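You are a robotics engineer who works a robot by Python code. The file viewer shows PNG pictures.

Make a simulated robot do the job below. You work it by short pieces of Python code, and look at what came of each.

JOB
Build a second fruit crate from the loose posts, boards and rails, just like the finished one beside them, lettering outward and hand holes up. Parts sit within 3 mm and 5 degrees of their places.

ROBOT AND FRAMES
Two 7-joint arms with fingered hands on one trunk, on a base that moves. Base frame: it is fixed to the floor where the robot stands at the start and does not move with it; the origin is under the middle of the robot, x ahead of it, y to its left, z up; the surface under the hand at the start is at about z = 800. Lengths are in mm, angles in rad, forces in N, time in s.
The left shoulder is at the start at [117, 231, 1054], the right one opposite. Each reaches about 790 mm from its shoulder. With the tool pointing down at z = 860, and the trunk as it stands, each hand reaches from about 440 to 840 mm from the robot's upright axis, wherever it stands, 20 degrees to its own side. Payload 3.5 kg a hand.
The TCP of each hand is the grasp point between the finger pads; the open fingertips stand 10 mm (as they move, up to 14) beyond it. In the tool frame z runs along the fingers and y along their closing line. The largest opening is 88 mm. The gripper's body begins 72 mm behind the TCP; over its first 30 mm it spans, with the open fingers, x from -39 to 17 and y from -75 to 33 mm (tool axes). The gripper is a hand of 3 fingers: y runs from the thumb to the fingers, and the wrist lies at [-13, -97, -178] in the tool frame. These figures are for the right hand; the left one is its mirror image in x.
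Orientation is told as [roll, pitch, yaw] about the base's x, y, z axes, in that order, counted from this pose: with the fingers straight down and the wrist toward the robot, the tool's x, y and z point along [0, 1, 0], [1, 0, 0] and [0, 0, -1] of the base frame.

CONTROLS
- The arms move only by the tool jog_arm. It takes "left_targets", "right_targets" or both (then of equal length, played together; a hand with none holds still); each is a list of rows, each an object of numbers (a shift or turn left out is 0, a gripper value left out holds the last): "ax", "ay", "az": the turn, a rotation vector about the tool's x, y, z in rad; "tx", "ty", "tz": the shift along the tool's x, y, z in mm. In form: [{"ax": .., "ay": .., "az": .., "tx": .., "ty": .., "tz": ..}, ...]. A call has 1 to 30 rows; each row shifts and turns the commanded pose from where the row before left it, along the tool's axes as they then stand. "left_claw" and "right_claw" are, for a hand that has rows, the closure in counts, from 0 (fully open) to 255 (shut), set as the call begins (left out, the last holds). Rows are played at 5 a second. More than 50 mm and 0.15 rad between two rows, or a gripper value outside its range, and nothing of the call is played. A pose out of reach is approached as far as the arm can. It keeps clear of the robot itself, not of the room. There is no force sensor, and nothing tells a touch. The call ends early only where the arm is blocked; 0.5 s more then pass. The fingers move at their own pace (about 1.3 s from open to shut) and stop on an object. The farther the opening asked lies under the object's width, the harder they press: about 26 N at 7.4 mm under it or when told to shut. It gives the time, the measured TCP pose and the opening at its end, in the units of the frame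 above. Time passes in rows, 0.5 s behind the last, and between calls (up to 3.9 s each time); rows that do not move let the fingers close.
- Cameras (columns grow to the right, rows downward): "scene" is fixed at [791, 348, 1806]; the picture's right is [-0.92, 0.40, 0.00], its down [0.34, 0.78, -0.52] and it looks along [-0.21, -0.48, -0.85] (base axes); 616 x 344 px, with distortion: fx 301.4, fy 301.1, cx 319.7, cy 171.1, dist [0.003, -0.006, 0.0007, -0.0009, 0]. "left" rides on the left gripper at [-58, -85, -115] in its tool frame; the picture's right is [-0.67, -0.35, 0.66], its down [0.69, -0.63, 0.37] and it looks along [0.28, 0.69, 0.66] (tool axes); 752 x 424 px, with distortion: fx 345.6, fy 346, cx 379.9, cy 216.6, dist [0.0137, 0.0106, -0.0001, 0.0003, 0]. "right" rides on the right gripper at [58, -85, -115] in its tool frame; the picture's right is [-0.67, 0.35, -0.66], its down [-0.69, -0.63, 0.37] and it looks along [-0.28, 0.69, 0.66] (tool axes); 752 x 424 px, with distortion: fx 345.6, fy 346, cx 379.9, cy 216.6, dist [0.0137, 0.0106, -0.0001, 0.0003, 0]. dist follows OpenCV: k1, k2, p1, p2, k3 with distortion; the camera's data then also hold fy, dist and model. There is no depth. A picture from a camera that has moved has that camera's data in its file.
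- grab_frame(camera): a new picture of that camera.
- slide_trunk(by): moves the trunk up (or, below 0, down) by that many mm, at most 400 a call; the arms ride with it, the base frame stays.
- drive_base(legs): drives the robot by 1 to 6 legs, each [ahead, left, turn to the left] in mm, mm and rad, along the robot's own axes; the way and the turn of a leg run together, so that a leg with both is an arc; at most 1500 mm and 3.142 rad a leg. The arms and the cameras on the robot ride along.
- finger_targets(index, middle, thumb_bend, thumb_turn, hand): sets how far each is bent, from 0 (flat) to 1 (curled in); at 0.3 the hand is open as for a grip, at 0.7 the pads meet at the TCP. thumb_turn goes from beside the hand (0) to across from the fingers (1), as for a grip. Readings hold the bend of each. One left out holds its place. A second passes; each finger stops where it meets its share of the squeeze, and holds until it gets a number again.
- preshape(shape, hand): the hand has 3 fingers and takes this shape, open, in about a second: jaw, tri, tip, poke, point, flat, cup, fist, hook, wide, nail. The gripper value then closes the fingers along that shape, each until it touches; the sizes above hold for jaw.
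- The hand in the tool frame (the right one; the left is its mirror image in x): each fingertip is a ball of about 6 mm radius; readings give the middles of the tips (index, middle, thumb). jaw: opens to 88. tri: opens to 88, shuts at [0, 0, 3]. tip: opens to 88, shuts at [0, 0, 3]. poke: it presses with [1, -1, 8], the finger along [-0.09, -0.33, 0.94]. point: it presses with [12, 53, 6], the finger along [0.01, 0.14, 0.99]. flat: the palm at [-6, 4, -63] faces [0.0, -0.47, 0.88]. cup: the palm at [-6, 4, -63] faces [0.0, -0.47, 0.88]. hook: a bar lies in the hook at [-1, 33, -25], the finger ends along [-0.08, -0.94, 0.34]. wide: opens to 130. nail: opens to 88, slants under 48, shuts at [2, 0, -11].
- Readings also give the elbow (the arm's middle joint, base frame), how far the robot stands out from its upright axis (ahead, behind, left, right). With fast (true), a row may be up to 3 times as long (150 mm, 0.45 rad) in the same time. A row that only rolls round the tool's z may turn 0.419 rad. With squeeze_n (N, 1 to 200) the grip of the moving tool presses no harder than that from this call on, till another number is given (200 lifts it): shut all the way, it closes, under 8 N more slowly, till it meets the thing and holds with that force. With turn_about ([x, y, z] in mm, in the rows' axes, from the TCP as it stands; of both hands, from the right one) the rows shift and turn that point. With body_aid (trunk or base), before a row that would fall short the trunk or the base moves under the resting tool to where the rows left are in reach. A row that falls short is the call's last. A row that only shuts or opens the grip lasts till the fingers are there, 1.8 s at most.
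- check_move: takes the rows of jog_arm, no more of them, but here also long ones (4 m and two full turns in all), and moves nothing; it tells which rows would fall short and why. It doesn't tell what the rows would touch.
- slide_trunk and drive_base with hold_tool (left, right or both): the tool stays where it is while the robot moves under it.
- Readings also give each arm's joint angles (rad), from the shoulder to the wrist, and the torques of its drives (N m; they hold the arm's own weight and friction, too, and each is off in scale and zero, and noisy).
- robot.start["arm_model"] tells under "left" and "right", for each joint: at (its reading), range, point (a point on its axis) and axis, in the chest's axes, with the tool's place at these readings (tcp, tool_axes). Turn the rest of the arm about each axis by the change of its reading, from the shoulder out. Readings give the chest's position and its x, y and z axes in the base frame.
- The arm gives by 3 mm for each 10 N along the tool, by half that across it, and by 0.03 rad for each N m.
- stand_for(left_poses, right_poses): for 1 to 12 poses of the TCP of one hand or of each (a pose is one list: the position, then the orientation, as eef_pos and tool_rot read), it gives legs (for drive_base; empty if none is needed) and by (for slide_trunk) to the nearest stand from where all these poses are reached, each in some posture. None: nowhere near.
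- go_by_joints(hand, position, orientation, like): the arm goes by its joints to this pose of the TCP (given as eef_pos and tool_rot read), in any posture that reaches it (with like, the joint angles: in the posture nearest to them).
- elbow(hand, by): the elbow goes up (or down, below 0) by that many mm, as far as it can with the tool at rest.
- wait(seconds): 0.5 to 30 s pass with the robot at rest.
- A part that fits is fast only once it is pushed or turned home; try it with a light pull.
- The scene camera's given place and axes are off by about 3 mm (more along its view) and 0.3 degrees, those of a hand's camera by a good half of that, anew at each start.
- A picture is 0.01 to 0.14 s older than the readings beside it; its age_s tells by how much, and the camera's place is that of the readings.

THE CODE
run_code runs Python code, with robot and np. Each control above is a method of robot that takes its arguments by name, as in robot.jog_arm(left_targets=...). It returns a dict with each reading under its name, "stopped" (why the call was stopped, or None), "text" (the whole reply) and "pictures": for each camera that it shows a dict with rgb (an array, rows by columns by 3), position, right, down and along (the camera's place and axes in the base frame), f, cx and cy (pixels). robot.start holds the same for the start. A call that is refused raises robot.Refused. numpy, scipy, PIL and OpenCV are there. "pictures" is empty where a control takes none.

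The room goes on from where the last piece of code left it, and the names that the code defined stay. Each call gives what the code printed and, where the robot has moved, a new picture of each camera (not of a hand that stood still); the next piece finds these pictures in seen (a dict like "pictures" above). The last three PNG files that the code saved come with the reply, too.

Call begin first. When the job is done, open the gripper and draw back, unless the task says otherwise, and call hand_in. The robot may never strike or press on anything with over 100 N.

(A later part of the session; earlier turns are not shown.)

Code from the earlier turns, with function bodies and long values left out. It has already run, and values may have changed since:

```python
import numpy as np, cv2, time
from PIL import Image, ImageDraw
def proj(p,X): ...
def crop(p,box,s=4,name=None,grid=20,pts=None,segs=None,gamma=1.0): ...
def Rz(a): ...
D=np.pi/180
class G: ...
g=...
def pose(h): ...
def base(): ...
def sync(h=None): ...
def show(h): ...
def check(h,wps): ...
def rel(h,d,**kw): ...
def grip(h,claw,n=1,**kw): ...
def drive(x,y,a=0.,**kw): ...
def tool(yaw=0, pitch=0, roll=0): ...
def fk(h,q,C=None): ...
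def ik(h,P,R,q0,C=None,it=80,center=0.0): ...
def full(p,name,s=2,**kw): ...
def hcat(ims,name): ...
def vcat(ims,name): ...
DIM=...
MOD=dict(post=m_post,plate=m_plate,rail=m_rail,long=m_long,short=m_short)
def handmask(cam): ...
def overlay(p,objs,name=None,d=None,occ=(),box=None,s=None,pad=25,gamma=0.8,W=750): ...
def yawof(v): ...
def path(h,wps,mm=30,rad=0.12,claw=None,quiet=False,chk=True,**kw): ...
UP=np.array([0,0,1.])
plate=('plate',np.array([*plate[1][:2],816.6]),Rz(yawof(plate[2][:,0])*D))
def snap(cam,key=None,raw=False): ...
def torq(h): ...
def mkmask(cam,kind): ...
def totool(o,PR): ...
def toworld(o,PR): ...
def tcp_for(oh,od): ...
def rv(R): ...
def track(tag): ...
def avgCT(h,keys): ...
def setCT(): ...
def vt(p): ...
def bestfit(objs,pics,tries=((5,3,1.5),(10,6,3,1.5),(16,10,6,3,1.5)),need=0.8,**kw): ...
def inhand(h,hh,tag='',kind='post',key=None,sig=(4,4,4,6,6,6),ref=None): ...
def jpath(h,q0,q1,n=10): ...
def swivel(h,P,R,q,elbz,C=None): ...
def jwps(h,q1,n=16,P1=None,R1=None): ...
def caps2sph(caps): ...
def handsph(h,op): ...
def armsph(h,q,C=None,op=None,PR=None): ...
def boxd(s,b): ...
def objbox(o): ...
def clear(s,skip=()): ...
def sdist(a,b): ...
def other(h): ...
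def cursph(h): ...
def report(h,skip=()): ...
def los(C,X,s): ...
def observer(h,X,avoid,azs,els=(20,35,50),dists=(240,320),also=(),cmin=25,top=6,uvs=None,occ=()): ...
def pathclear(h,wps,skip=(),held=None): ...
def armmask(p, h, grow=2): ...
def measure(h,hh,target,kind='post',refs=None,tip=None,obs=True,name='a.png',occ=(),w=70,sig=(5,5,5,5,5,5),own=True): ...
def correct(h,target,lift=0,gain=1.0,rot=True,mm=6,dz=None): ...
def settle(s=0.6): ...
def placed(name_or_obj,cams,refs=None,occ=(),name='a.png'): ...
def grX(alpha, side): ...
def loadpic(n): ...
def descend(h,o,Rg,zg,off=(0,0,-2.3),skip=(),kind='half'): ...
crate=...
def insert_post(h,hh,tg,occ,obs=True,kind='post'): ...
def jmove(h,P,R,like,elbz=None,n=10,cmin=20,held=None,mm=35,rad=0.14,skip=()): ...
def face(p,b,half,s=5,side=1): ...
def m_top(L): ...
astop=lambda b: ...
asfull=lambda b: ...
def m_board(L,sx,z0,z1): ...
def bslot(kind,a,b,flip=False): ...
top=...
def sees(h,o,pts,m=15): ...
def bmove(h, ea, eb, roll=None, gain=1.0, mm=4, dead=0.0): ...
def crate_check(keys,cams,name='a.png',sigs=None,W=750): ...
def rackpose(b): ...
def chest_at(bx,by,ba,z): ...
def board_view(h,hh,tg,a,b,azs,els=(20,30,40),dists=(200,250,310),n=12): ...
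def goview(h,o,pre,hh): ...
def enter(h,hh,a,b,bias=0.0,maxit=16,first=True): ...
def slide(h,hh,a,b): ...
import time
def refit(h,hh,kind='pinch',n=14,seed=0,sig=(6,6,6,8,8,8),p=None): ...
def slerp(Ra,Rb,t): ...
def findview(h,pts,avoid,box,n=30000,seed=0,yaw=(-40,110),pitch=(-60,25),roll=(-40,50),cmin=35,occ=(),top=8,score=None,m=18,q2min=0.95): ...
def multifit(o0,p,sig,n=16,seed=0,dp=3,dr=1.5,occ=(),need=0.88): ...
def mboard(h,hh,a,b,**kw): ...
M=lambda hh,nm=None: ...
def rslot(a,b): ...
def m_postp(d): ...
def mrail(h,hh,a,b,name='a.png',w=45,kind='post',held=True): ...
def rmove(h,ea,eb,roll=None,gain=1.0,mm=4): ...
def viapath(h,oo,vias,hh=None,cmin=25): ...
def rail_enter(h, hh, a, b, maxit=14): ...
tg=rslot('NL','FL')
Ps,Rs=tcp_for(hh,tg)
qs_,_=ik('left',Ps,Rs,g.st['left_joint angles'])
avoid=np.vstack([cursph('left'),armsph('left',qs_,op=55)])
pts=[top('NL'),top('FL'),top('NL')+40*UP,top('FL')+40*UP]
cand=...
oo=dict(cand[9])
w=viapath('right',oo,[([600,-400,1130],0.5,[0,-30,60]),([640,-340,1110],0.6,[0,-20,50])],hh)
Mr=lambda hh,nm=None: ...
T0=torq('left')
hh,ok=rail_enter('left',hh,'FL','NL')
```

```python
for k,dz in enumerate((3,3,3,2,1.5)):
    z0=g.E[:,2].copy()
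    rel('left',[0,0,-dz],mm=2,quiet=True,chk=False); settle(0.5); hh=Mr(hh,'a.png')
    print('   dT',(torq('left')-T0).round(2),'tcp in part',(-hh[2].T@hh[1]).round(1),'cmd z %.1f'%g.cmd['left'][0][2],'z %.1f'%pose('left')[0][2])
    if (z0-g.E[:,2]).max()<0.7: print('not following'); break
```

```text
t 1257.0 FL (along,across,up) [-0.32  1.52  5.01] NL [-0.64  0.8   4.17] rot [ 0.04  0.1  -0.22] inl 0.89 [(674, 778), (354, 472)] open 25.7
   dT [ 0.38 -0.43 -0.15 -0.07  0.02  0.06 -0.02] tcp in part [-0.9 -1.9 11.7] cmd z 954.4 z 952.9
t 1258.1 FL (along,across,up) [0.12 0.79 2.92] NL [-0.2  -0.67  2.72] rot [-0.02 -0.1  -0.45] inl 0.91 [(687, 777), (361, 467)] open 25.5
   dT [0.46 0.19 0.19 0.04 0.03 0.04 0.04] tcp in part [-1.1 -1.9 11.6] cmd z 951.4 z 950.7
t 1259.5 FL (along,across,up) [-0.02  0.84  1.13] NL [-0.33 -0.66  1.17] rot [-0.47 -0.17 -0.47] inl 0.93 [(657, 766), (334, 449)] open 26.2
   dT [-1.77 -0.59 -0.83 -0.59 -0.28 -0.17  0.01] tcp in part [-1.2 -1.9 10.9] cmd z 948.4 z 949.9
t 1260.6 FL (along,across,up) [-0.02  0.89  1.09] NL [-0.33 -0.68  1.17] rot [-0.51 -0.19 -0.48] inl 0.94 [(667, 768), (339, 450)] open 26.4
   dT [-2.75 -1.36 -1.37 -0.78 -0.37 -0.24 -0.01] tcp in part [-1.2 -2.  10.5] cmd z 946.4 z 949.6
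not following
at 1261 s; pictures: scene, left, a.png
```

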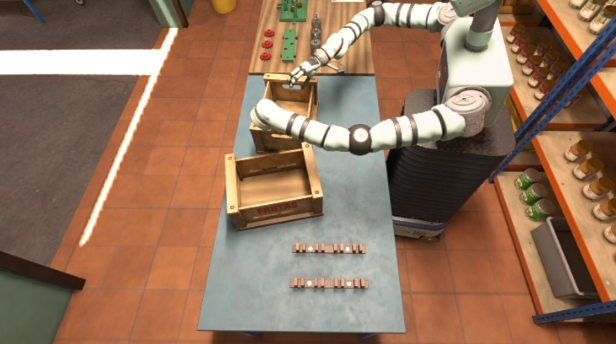

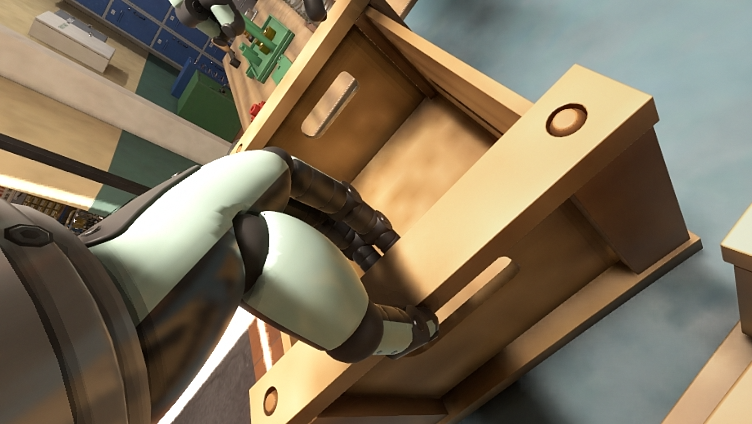

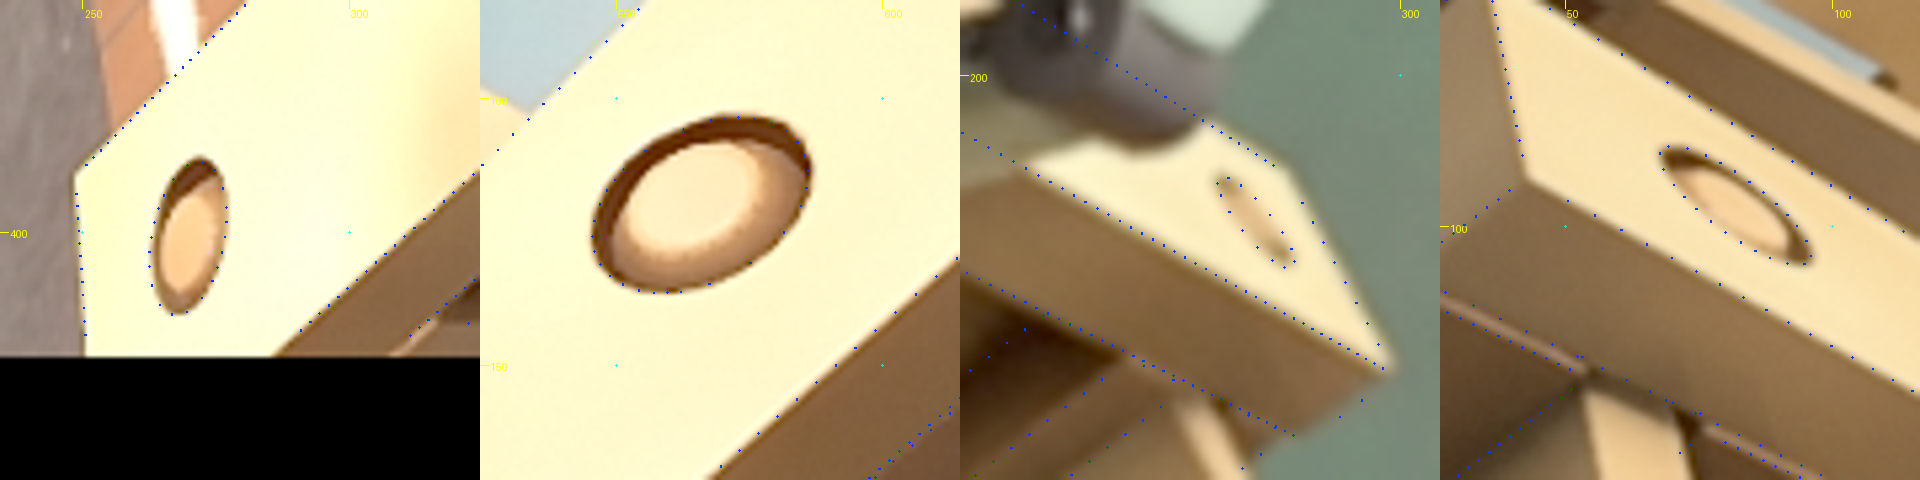

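```python
g.objs['RL']=g.cur
sync('left'); rel('left',[0,0,0.5],quiet=True,chk=False); grip('left',95); settle(0.5)
rel('left',[0,0,80],mm=12); settle(0.5)
p=snap('left','fL1'); q=snap('right','fR1')
hcat([crop(p,(480,110,752,380),s=3.5,gamma=0.6),crop(q,(0,0,330,290),s=3.0,gamma=0.65)],'a.png')
print(crate[0],crate[1],rv(crate[2])); print(len(MOD['crate'](DIM)[0]),MOD['crate'](DIM)[1])
```

```text
left open 55.2 tips [[-5.0, 33.3, 2.3], [9.1, 33.3, 2.5], [0.2, -35.2, 3.7]] bend [0.45, 0.45, 0.45, 1.0]
left P [ 731.7  -72.8 1027.3] err [ 3.5  0.3 -2.8] [ 0.01  0.11 -0.  ] open 56.0 elb [ 474.   99. 1157.] q [ 1.53  0.73 -0.81  0.68  2.44 -1.9  -0.62]
crate [745.9 128.5 800. ] [ 0.   0.  11.8]
12 [([-152, -112, 0], [152, 112, 150])]
at 1265 s; pictures: scene, left, a.png
```

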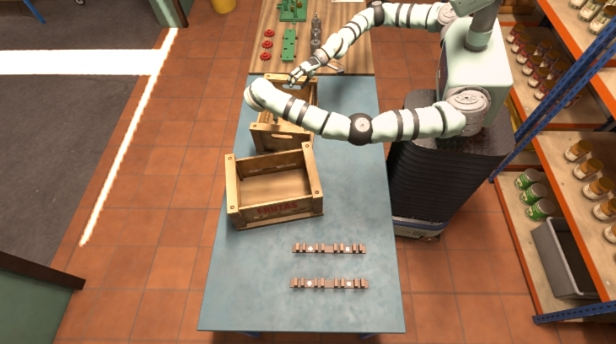

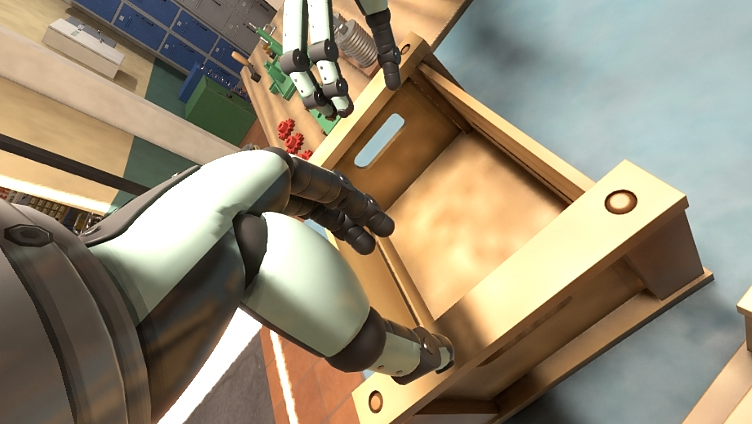

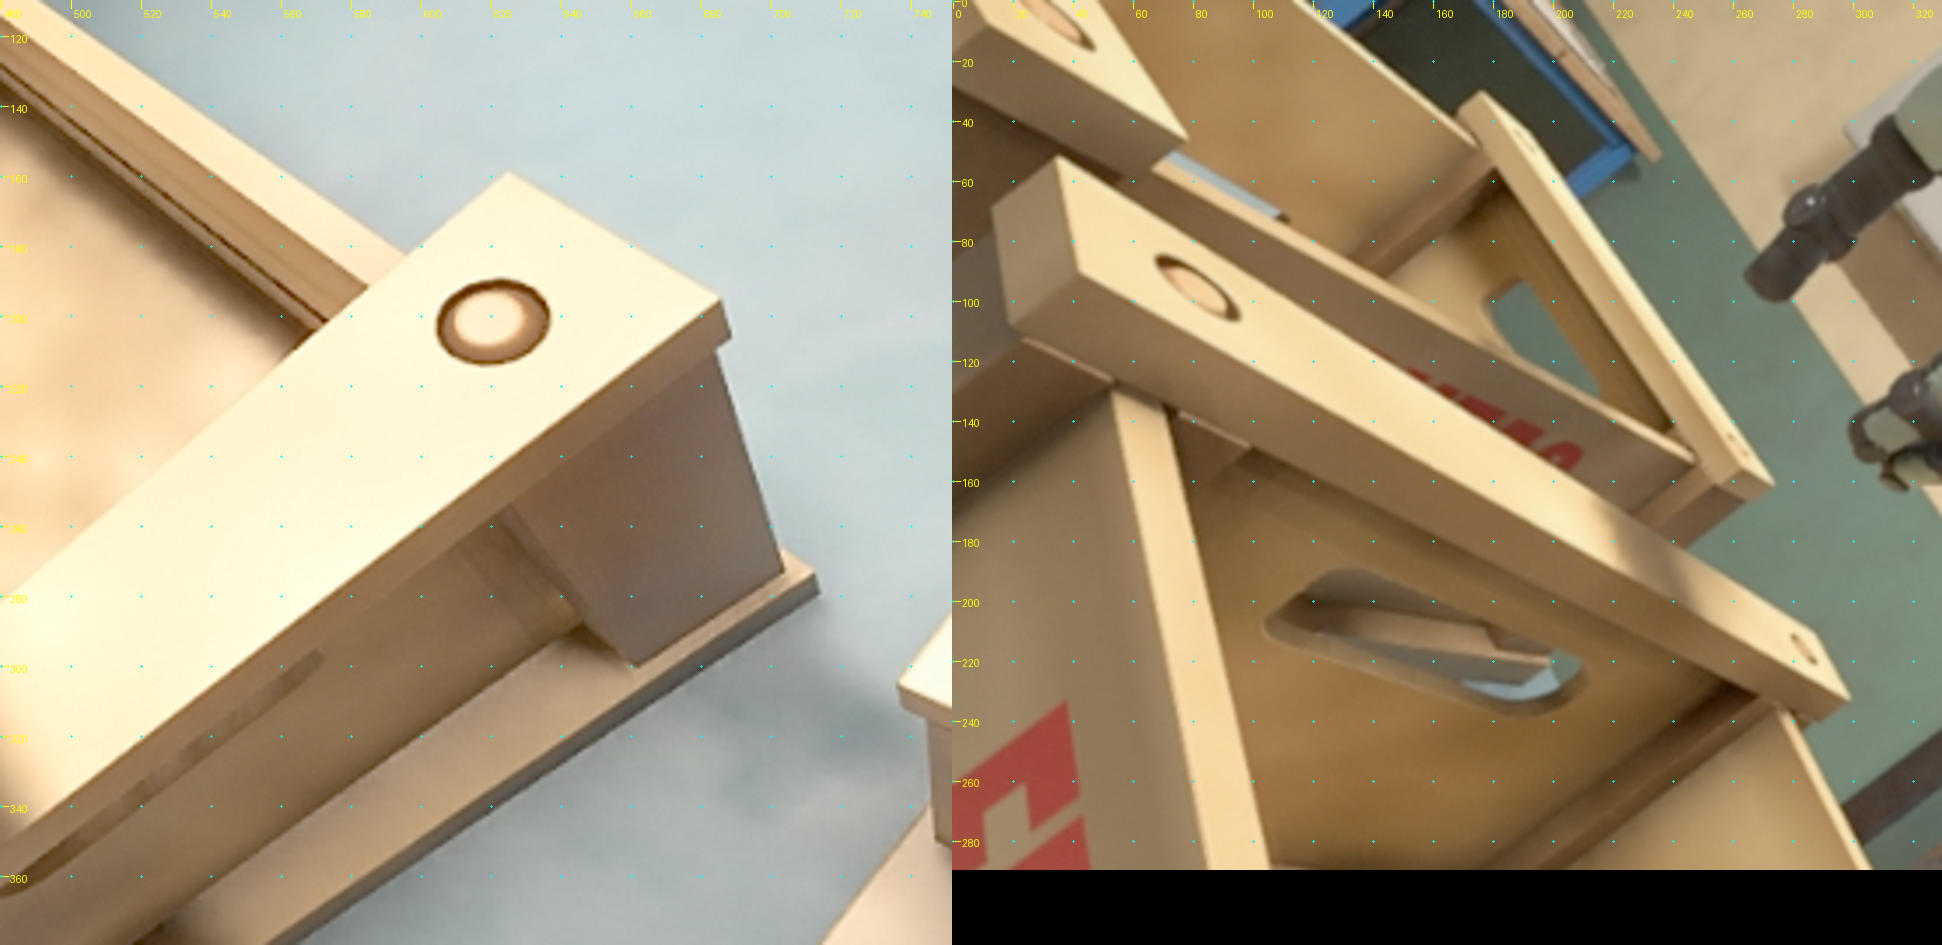

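```python
sync()
w=[(g.cmd['right'][0]+[-10,-30,70],None),([520,-420,1130],tool(0))]
c=pathclear('right',w); assert c and c>25; path('right',w,mm=35,rad=0.13)
w=[(g.cmd['left'][0]+[-20,0,50],None),([560,60,1110],tool(-5))]
c=pathclear('left',w); assert c and c>25; path('left',w,mm=35,rad=0.13); settle(0.5)
snap('left','f1'); snap('right','f2')
b=base(); drive(25,b[1],b[2]); b=base(); drive(b[0],b[1],0.); drive(25,-60,0.)
show('left'); show('right')
for h,P,R in (('left',[500,110,1060],tool(-5,-20)),('right',[500,-200,1060],tool(5,-20))):
    c=pathclear(h,[(P,R)]); assert c and c>40; path(h,[(P,R)],mm=35,rad=0.13)
settle(0.5); snap('left','f3'); snap('right','f4')
```

```text
path clear 55 (BN), other arm 75
right P [ 519.6 -420.3 1131.3] err [-0.4 -0.3  1.3] [-0.   -0.34 -0.14] open 57.1 elb [ 242. -658. 1272.] q [ 1.89  1.36 -1.25  2.07  1.93 -1.57  1.52]
path clear 71 (RL), other arm 315
left P [ 557.8   61.4 1109.5] err [-2.2  1.4 -0.5] [-0.32 -0.32  0.05] open 56.0 elb [ 294.  312. 1244.] q [ 1.48  1.75 -0.94  2.21  1.92 -1.56  1.45]
base [  21.123 -174.813   -0.154]
base [  24.457 -172.226    0.001]
base [ 23.421 -62.154  -0.004]
left P [ 475.4  246.9 1108.4] err [0. 0. 0.] [0. 0. 0.] open 56.0 elb [ 170.  456. 1242.] q [ 1.48  1.75 -0.94  2.21  1.92 -1.56  1.45]
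right P [ 510.7 -233.9 1131.9] err [0. 0. 0.] [0. 0. 0.] open 57.1 elb [ 272. -515. 1271.] q [ 1.89  1.36 -1.25  2.07  1.93 -1.57  1.52]
path clear 125 (crate), other arm 233
left P [ 501.8  109.6 1060.2] err [ 1.8 -0.4  0.2] [ 0.16 -0.01 -0.06] open 56.0 elb [ 281.  415. 1187.] q [ 1.41  1.34 -1.02  2.44  1.26 -1.66  1.94]
path clear 154 (BN), other arm 169
right P [ 500.6 -202.8 1059.7] err [ 0.6 -2.8 -0.3] [-0.09 -0.18 -0.13] open 57.1 elb [ 298. -510. 1233.] q [ 1.71  1.28 -1.34  2.43  1.24 -1.63  2.1 ]
at 1280 s; pictures: scene, right, left
```

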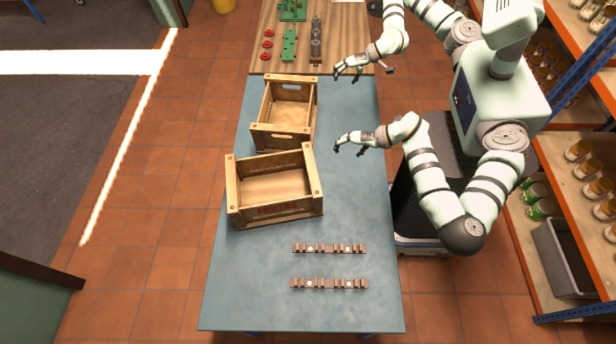

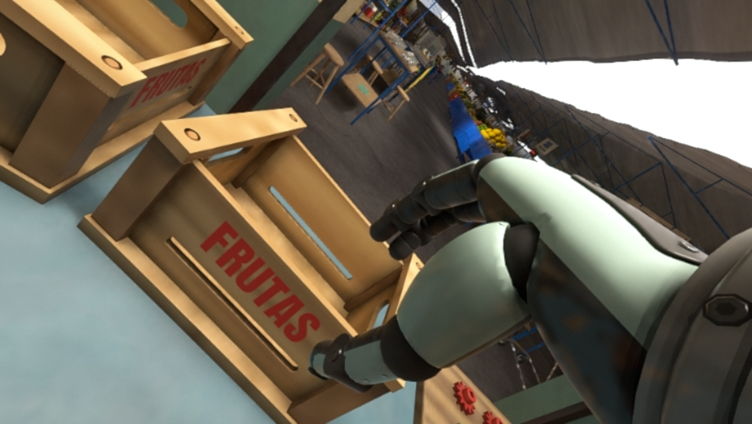

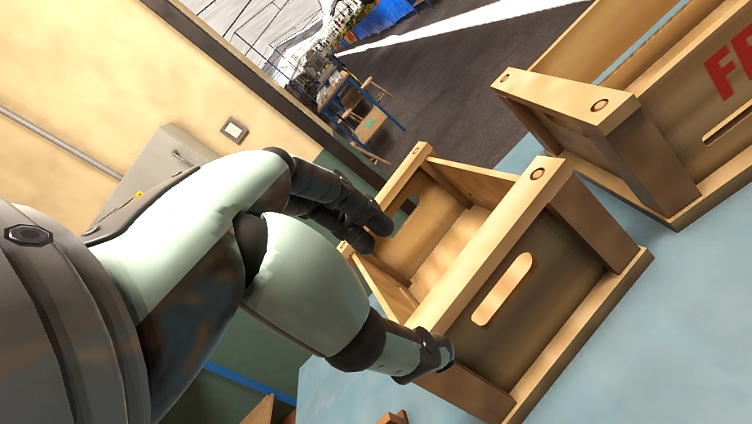

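```python
names=['FR','FL','NL','NR','BF','BN','BL','BR','RR','RL']
def nominal(pl,k,o):
    # ideal place of a part on its plate, keeping the part's nearest quarter turn
    loc=totool(o,(pl[1],pl[2])); yaw=np.round(yawof(loc[2][:,0])/90)*90; P=loc[1].copy()
    P[0]=np.sign(P[0])*DIM['hx'] if abs(P[0])>60 else 0; P[1]=np.sign(P[1])*DIM['hy'] if abs(P[1])>50 else 0
    P[2]={'post':1.2,'long':1.6,'short':1.6,'rail':121.0}[o[0]]
    return (o[0],P,Rz(yaw*D))
nom={k:nominal(plate,k,g.objs[k]) for k in names}
pl2=('plate',np.array([745.9,128.5,816.6]),Rz(11.8*D))
pics=[]
for k in ('f1','f2','f3','f4'):
    pc=g.pics[k]; pc['mask']=mkmask(pc['cam'],'half')|mkmask(pc['cam'],'mid')|handmask(pc['cam']); pics.append(pc)
A=[plate]+[toworld(nom[k],(plate[1],plate[2])) for k in names]
# first the finished crate as a whole
def asm(pl): return [pl]+[toworld(nom[k],(pl[1],pl[2])) for k in names]
def m_whole(d):
    s=[];b=[]
    for o in asm(('plate',np.zeros(3),np.eye(3))):
        ss,bb=MOD[o[0]](d); s+=[(o[1]+o[2]@np.array(x,float),o[1]+o[2]@np.array(y,float)) for x,y in ss]
        for lo,hi in bb:
            V=np.array([o[1]+o[2]@np.array(lo,float),o[1]+o[2]@np.array(hi,float)]); b.append((V.min(0),V.max(0)))
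    return s,b
_w=m_whole(DIM); MOD['whole']=lambda d:_w
t0=time.time()
o,_,ps=bestfit([('whole',plate[1],plate[2]),('whole',pl2[1],pl2[2])],pics,sig=[[2,2,1,.2,.2,1],[4,4,1,.2,.2,2]],camsig=[2,2,2,.25,.25,.25],tries=((7,4,2.5,1.5),))
print(time.time()-t0,g.inl); print(g.x[:36].reshape(-1,6).round(2)); W1,W2=o; psW=ps
vcat([hcat([overlay(ps[0],o,W=900),overlay(ps[1],o,W=900)],None),hcat([overlay(ps[2],o,W=900),overlay(ps[3],o,W=900)],None)],'a.png')
```

```text
26.856199979782104 [(np.int64(1413), 1603), (np.int64(864), 1036), (np.int64(1407), 1559), (np.int64(1326), 1545)]
[[ 0.08  0.05  0.12 -0.02  0.16 -0.06]
 [-2.33 -1.87  0.47  0.01  0.09  0.  ]
 [ 0.99 -0.82 -1.23  0.13 -0.02 -0.01]
 [-1.24  2.57  1.3  -0.11 -0.09 -0.02]
 [ 0.82 -0.31 -2.22  0.09 -0.04  0.2 ]
 [-0.07 -1.01 -0.21  0.12 -0.05 -0.02]]
at 1280 s; pictures: a.png
```

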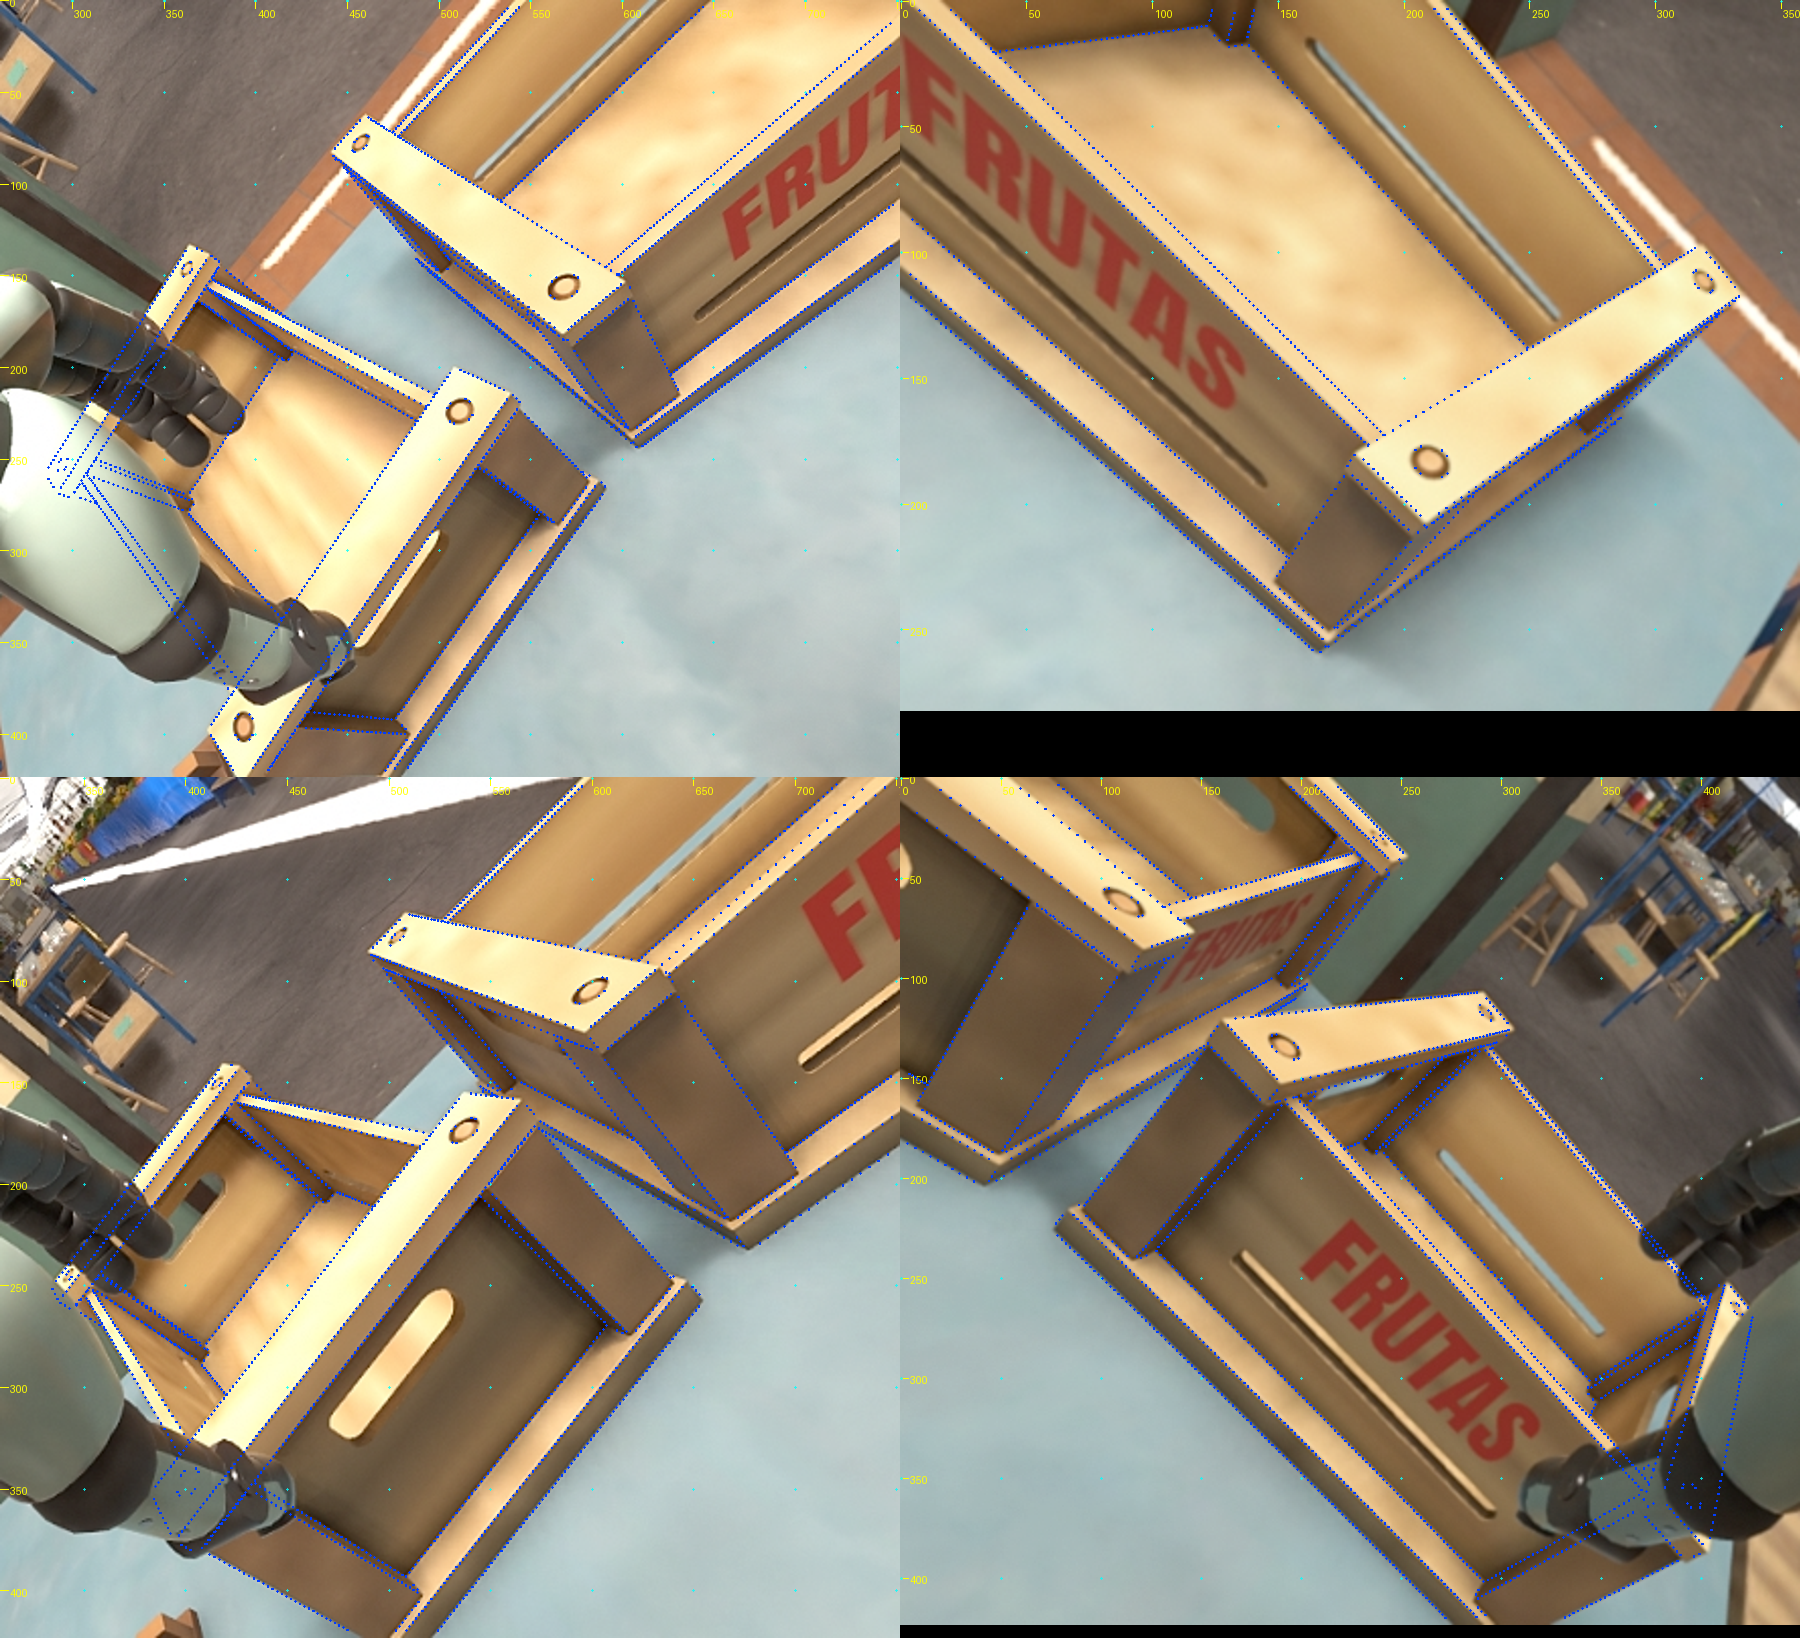

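```python
for nm,Wc,Wo in (('new',W1,W2),('finished',W2,W1)):
    pl=('plate',Wc[1],Wc[2]); parts=dict(zip(['plate']+names,asm(pl))); print(nm)
    for k in names:
        oc=[v for kk,v in parts.items() if kk!=k]+[Wo]
        try:
            o,_,_=bestfit([parts[k]],psW,sig=[[3,3,3,2,2,2]],occ=oc,tries=((4,2.5,1.5),))
            c=np.array([0,0,{'post':60,'long':58,'short':58,'rail':6.5}[o[0][0]]])
            d=(o[0][1]+o[0][2]@c-parts[k][1]-parts[k][2]@c)@pl[2]
            print('  ',k,'shift',d.round(1),'turn',(rv(o[0][2]@parts[k][2].T)@pl[2]).round(1),'inl %.2f of %d'%(g.frac,sum(b for a,b in g.inl)),'sd',g.sd[:3].round(1))
        except Exception as e: print('  ',k,'not seen',e)
```

```text
new
   FR shift [-0.8 -0.4 -0.3] turn [ 0.2 -1.1  2.4] inl 0.57 of 72 sd [2.  0.4 2.4]
   FL shift [ 0.1 -0.7  0. ] turn [ 0.2 -0.1 -0.2] inl 0.65 of 209 sd [0.7 0.2 0.6]
   NL shift [-0.1  0.1 -0.3] turn [ 0.  -0.2 -0.1] inl 0.80 of 312 sd [0.3 0.1 0.4]
   NR shift [0.2 0.  0. ] turn [-0.1  0.   0.1] inl 0.89 of 62 sd [1.1 0.3 2.6]
   BF shift [-0.3 -0.1 -0.4] turn [ 0.4 -0.3  0.3] inl 1.00 of 511 sd [0.4 3.  0.3]
   BN shift [-0.2 -0.2 -0.1] turn [ 0.  -0.2  0.3] inl 0.90 of 715 sd [0.3 3.  0.2]
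   BL shift [-2.   1.9 -0.2] turn [-0.  -2.   0.1] inl 0.92 of 103 sd [2.6 0.3 0.3]
   BR not seen need at least one array to concatenate
   RR shift [ 0.3 -0.2 -0.8] turn [-0.8 -4.3 -0.1] inl 0.99 of 195 sd [1.  0.2 1.2]
   RL shift [-0.   0.2  0.2] turn [-0.2 -0.5 -0.3] inl 0.87 of 560 sd [0.2 0.1 0.1]
finished
   FR shift [ 0.2  0.1 -0.8] turn [ 0.1 -0.2  0.1] inl 0.80 of 319 sd [0.2 0.1 0.2]
   FL shift [ 0.5  0.1 -0.6] turn [ 0.1 -0.1 -0.2] inl 0.69 of 218 sd [1.1 0.4 0.7]
   NL shift [-0.   0.2  0.1] turn [ 0.1 -0.  -0.3] inl 0.68 of 34 sd [2.2 1.1 1.8]
   NR shift [-0.2 -0.1  0. ] turn [0.1 0.  0.8] inl 0.98 of 52 sd [0.9 0.6 1.4]
   BF shift [-2.  -0.1  0.1] turn [-0.1 -0.   0. ] inl 0.83 of 369 sd [1.7 0.4 0.2]
   BN shift [ 0.   0.1 -0.6] turn [-0.1  0.6  0.3] inl 1.00 of 41 sd [2.8 1.3 2.3]
   BL shift [-0.1 -0.2 -0.4] turn [ 0.2 -0.   0.2] inl 1.00 of 67 sd [1.9 3.  1.2]
   BR shift [-0.1  0.1 -0.4] turn [-0.1 -0.  -0.1] inl 0.99 of 104 sd [0.7 2.9 0.5]
   RR shift [-0.1 -0.   0.2] turn [ 0.  -0.4  0. ] inl 0.93 of 457 sd [0.2 0.1 0.2]
   RL shift [-0.4  0.   0.5] turn [-0.1 -1.5  0.1] inl 0.96 of 228 sd [1.6 0.3 0.7]
at 1280 s; pictures: none, as the robot has not moved
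```

```python
for h,P,R in (('left',[500,170,1130],tool(0)),('right',[500,-290,1130],tool(0))):
    c=pathclear(h,[(P,R)]); assert c and c>40; path(h,[(P,R)],mm=35,rad=0.13,quiet=True)
drive(30,-330,0.)
newp=[]
for (Pl,Rl),(Pr,Rr) in ((([590,-130,1110],tool(-10)),([580,-520,1090],tool(35,-15))),(([620,-200,1080],tool(-25,-10)),([650,-500,1060],tool(60,-25)))):
    for h,P,R in (('left',Pl,Rl),('right',Pr,Rr)):
        c=pathclear(h,[(P,R)]); assert c and c>50; path(h,[(P,R)],mm=30,rad=0.12,quiet=True); report(h)
    settle(0.5); newp+=[snap('left'),snap('right')]
for pc in newp: pc['mask']=mkmask(pc['cam'],'half')|mkmask(pc['cam'],'mid')|handmask(pc['cam'])
vcat([hcat([full(newp[0],None,s=1.2),full(newp[1],None,s=1.2)],None),hcat([full(newp[2],None,s=1.2),full(newp[3],None,s=1.2)],None)],'a.png')
```

```text
path clear 129 (crate), other arm 172
path clear 158 (BN), other arm 244
base [  31.27  -329.01     0.006]
path clear 157 (NL), other arm 291
left clear 154 (NL), other arm 290
path clear 152 (shaft1), other arm 291
right clear 153 (shaft1), other arm 315
path clear 132 (BN), other arm 257
left clear 129 (BN), other arm 258
path clear 127 (shaft1), other arm 233
right clear 128 (shaft1), other arm 232
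at 1292 s; pictures: scene, right, left, a.png
```

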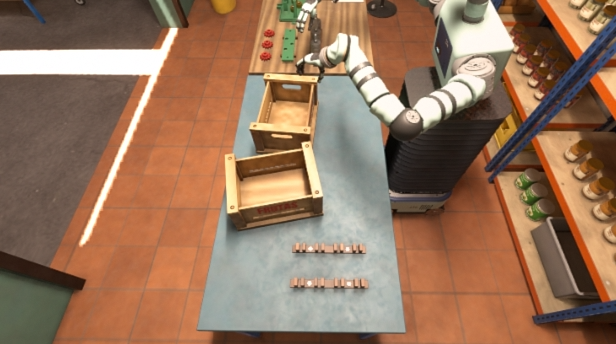

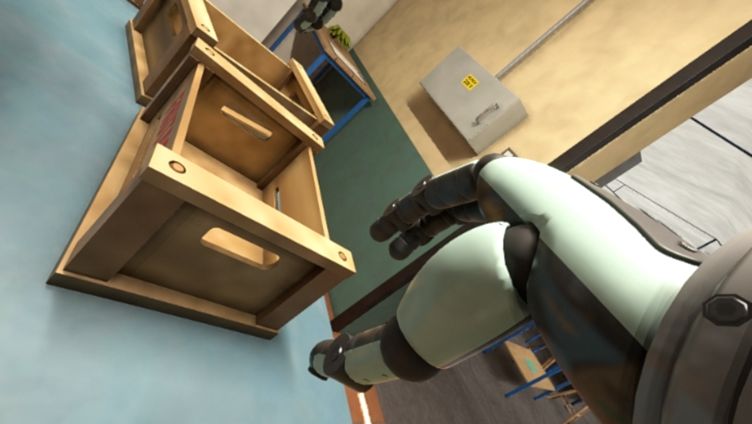

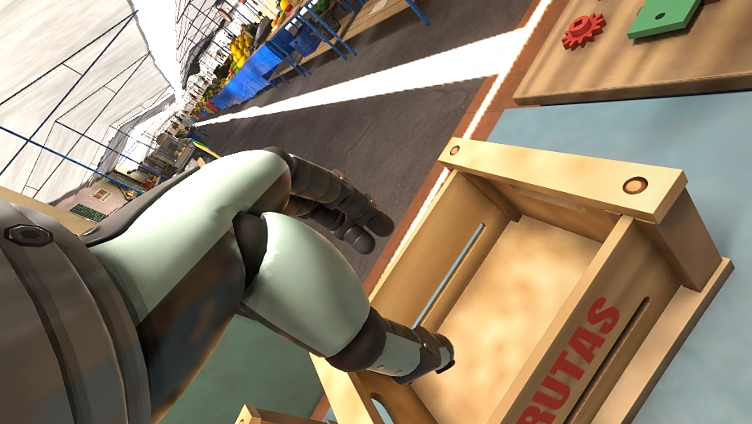

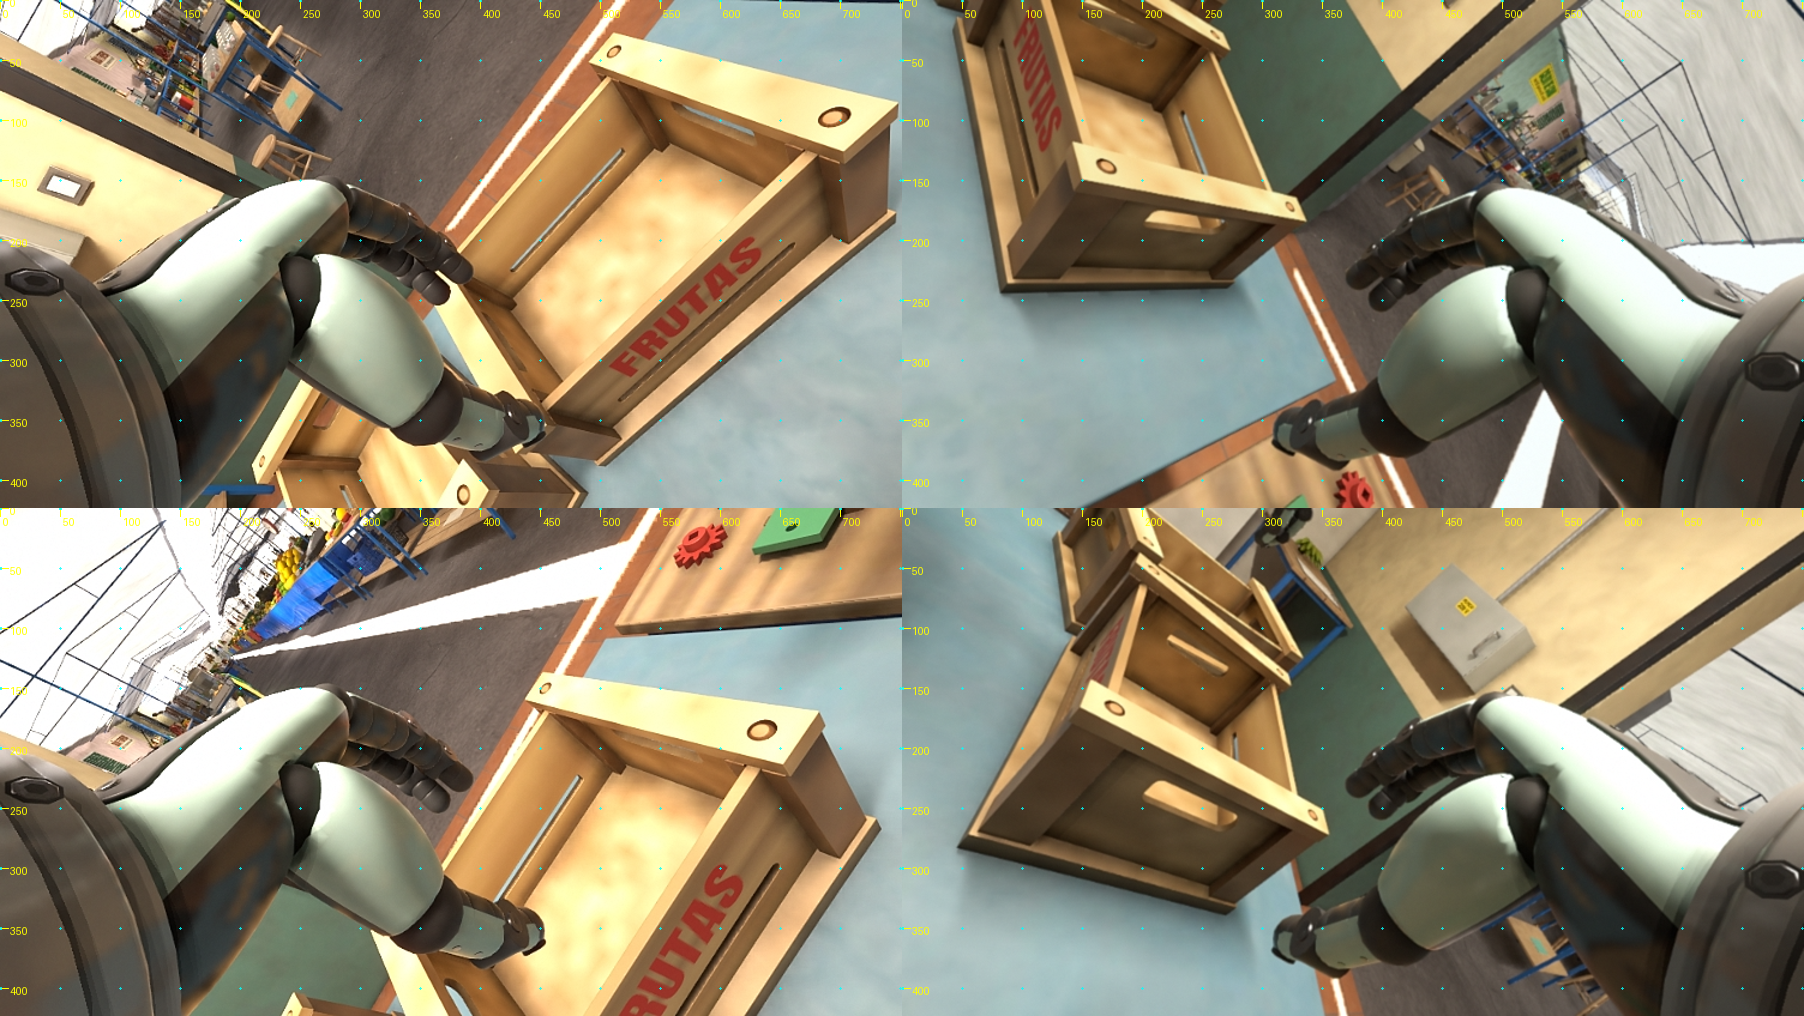

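```python
o,_,ps2=bestfit([W1,W2],newp,sig=[[0]*6,[0]*6],camsig=[2.5,2.5,2.5,.3,.3,.3],tries=((7,4,2.5,1.5),)); print(g.inl)
allp=list(psW)+list(ps2)
pl=('plate',W1[1],W1[2]); parts=dict(zip(['plate']+names,asm(pl)))
for k in names:
    oc=[v for kk,v in parts.items() if kk!=k]+[W2]
    o,_,_=bestfit([parts[k]],allp,sig=[[3,3,3,2,2,2]],occ=oc,tries=((3,2,1.5),))
    c=np.array([0,0,{'post':60,'long':58,'short':58,'rail':6.5}[o[0][0]]])
    d=(o[0][1]+o[0][2]@c-parts[k][1]-parts[k][2]@c)@pl[2]
    print('  ',k,'shift',d.round(1),'turn',(rv(o[0][2]@parts[k][2].T)@pl[2]).round(1),'inl %.2f of %d'%(g.frac,sum(b for a,b in g.inl)),'sd',g.sd[:3].round(1))
```

```text
[(np.int64(1301), 1542), (np.int64(1068), 1191), (np.int64(877), 1038), (np.int64(1607), 1823)]
   FR shift [ 0.1 -0.2 -0.3] turn [-0.2  0.1  0.2] inl 0.65 of 388 sd [0.4 0.2 0.5]
   FL shift [ 0.1 -0.5 -0. ] turn [-0.3 -0.  -0.2] inl 0.62 of 372 sd [0.4 0.2 0.4]
   NL shift [-0.   0.3 -0. ] turn [-0.  -0.2  0.1] inl 0.79 of 488 sd [0.1 0.1 0.3]
   NR shift [ 0.5 -0.1 -0.8] turn [-0.2  0.2  0. ] inl 0.89 of 505 sd [0.1 0.1 0.2]
   BF shift [-0.6  0.4 -0. ] turn [ 0.3 -0.3  0.1] inl 0.98 of 994 sd [0.4 2.8 0.3]
   BN shift [-4.6 -0.1 -0.1] turn [-0.  -0.3  0.3] inl 0.93 of 1473 sd [0.1 1.3 0.1]
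   BL shift [-1.5  2.5 -0.5] turn [ 0.1 -1.5  0.1] inl 0.92 of 221 sd [2.3 0.2 0.2]
   BR shift [-0.3  0.4 -0.9] turn [-0.  -0.7 -0.5] inl 0.83 of 188 sd [2.8 0.3 0.2]
   RR shift [-0.2  0.9  0.2] turn [-0.2 -0.4 -0.1] inl 0.93 of 1281 sd [0.1 0.1 0. ]
   RL shift [0.1 0.3 0.3] turn [-0.2 -1.1 -0.3] inl 0.89 of 955 sd [0.1 0.1 0.1]
at 1292 s; pictures: none, as the robot has not moved
```

```python
ims=[]
for k,idx in (('BN',(3,4)),('BL',(5,7))):
    oc=[v for kk,v in parts.items() if kk!=k]+[W2]
    for i in idx: ims.append(overlay(allp[i],[parts[k]],occ=oc,W=800,pad=15,gamma=0.7))
vcat([hcat(ims[:2],None),hcat(ims[2:],None)],'a.png')
print(len(MOD['long'](DIM)[0]),len(MOD['short'](DIM)[0]))
```

```text
16 16
at 1292 s; pictures: a.png
```

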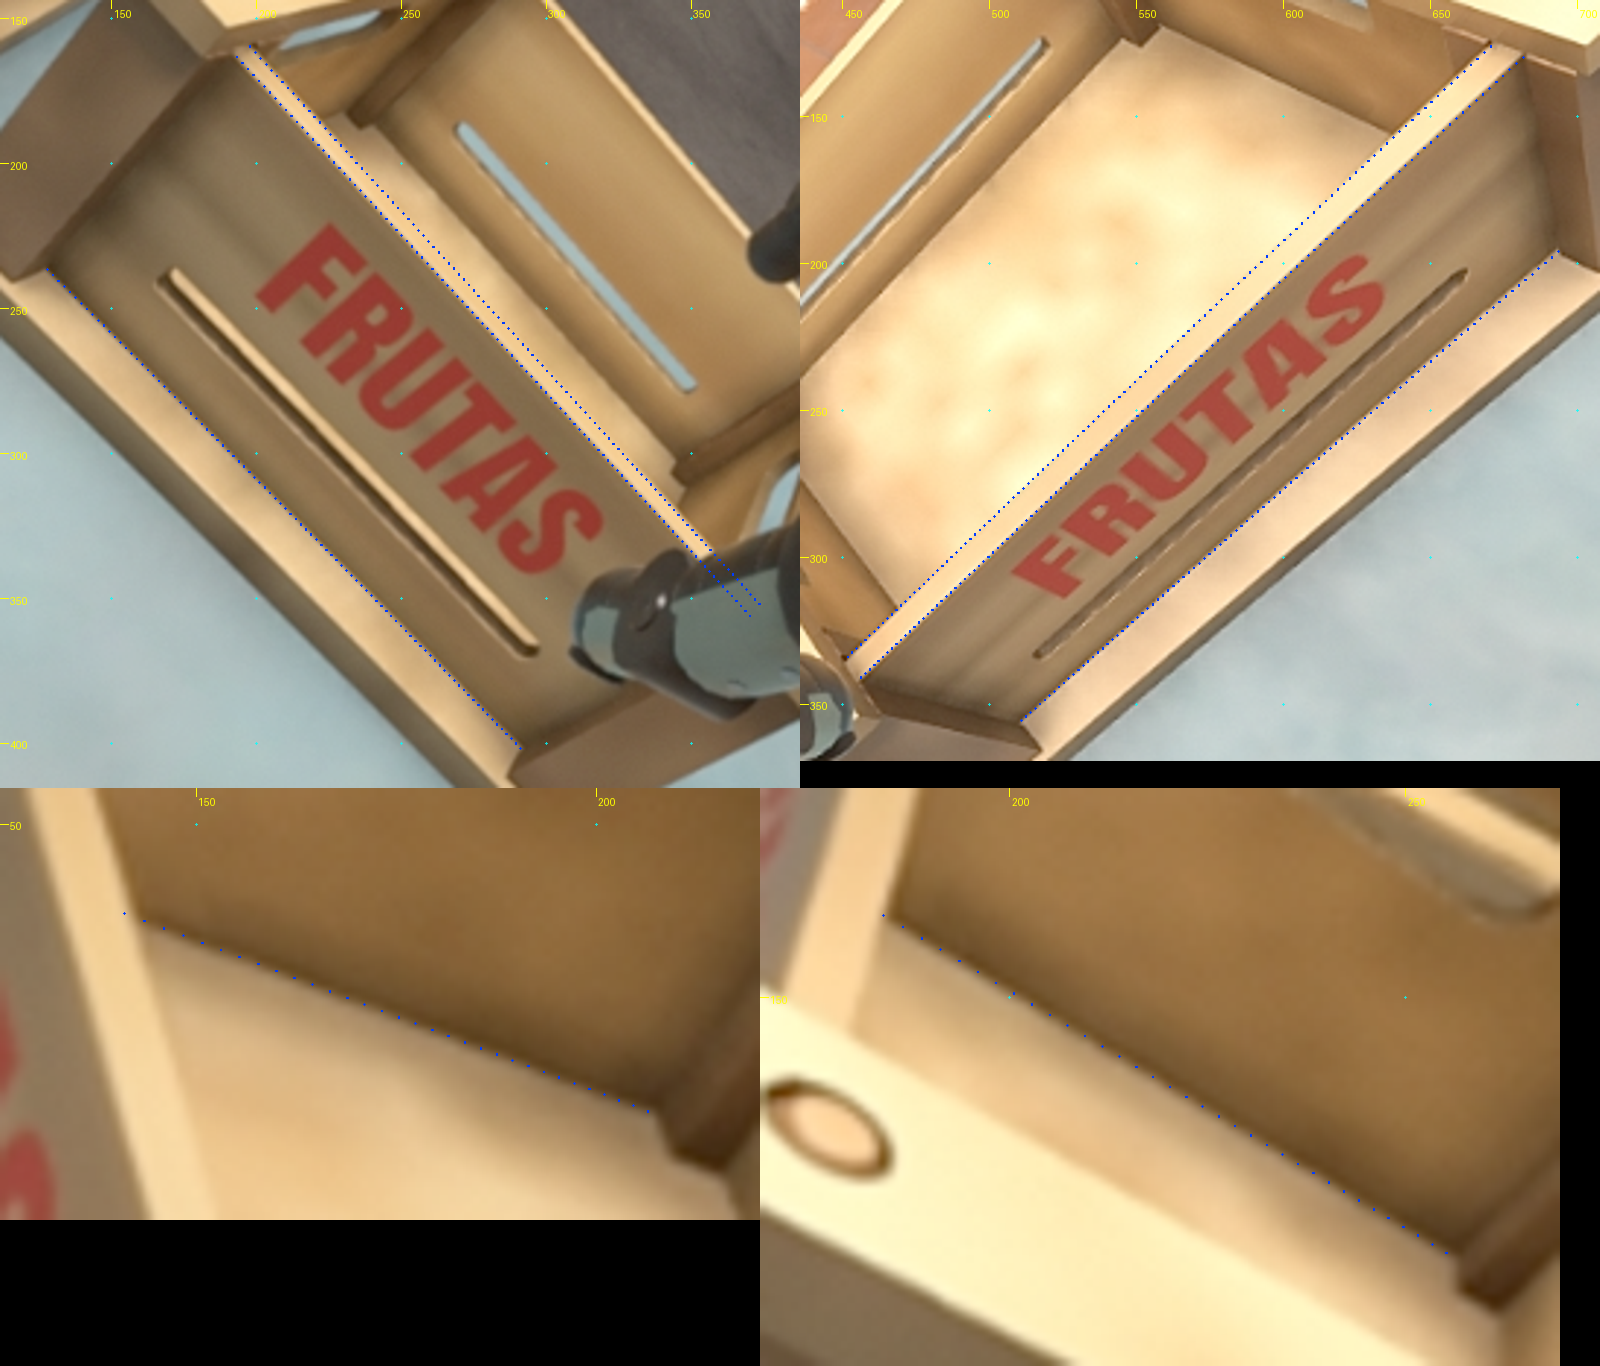

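```python
def rectify(pc,o,s=3,half=110):
    side=np.sign((pc['position']-o[1])@o[2][:,1]); xs=np.arange(-half*s,half*s+1)/s; zs=np.arange(120*s,-1,-1)/s
    X=o[1]+xs[None,:,None]*o[2][:,0]*(-side)+zs[:,None,None]*o[2][:,2]+side*DIM['Bt']/2*o[2][:,1]
    uv=np.nan_to_num(proj(pc,X.reshape(-1,3))).reshape(len(zs),len(xs),2).astype(np.float32)
    im=cv2.remap(pc['rgb'],uv[...,0],uv[...,1],cv2.INTER_CUBIC); im=Image.fromarray((255*(im/255.)**0.7).astype(np.uint8)); d=ImageDraw.Draw(im)
    for x in range(-100,101,10):
        d.line([((x+half)*s,0),((x+half)*s,120*s if x in(-80,-30,0,30,80) else 10)],fill=(0,0,255)); d.text(((x+half)*s+2,10),str(x),fill=(0,0,0))
    return im
vcat([hcat([rectify(allp[3],parts['BN'],4),rectify(allp[4],parts['BF'],4)],None),hcat([rectify(allp[7],parts['BL'],4),rectify(allp[7],parts['BR'],4)],None)],'a.png')
```

```text
at 1292 s; pictures: a.png
```

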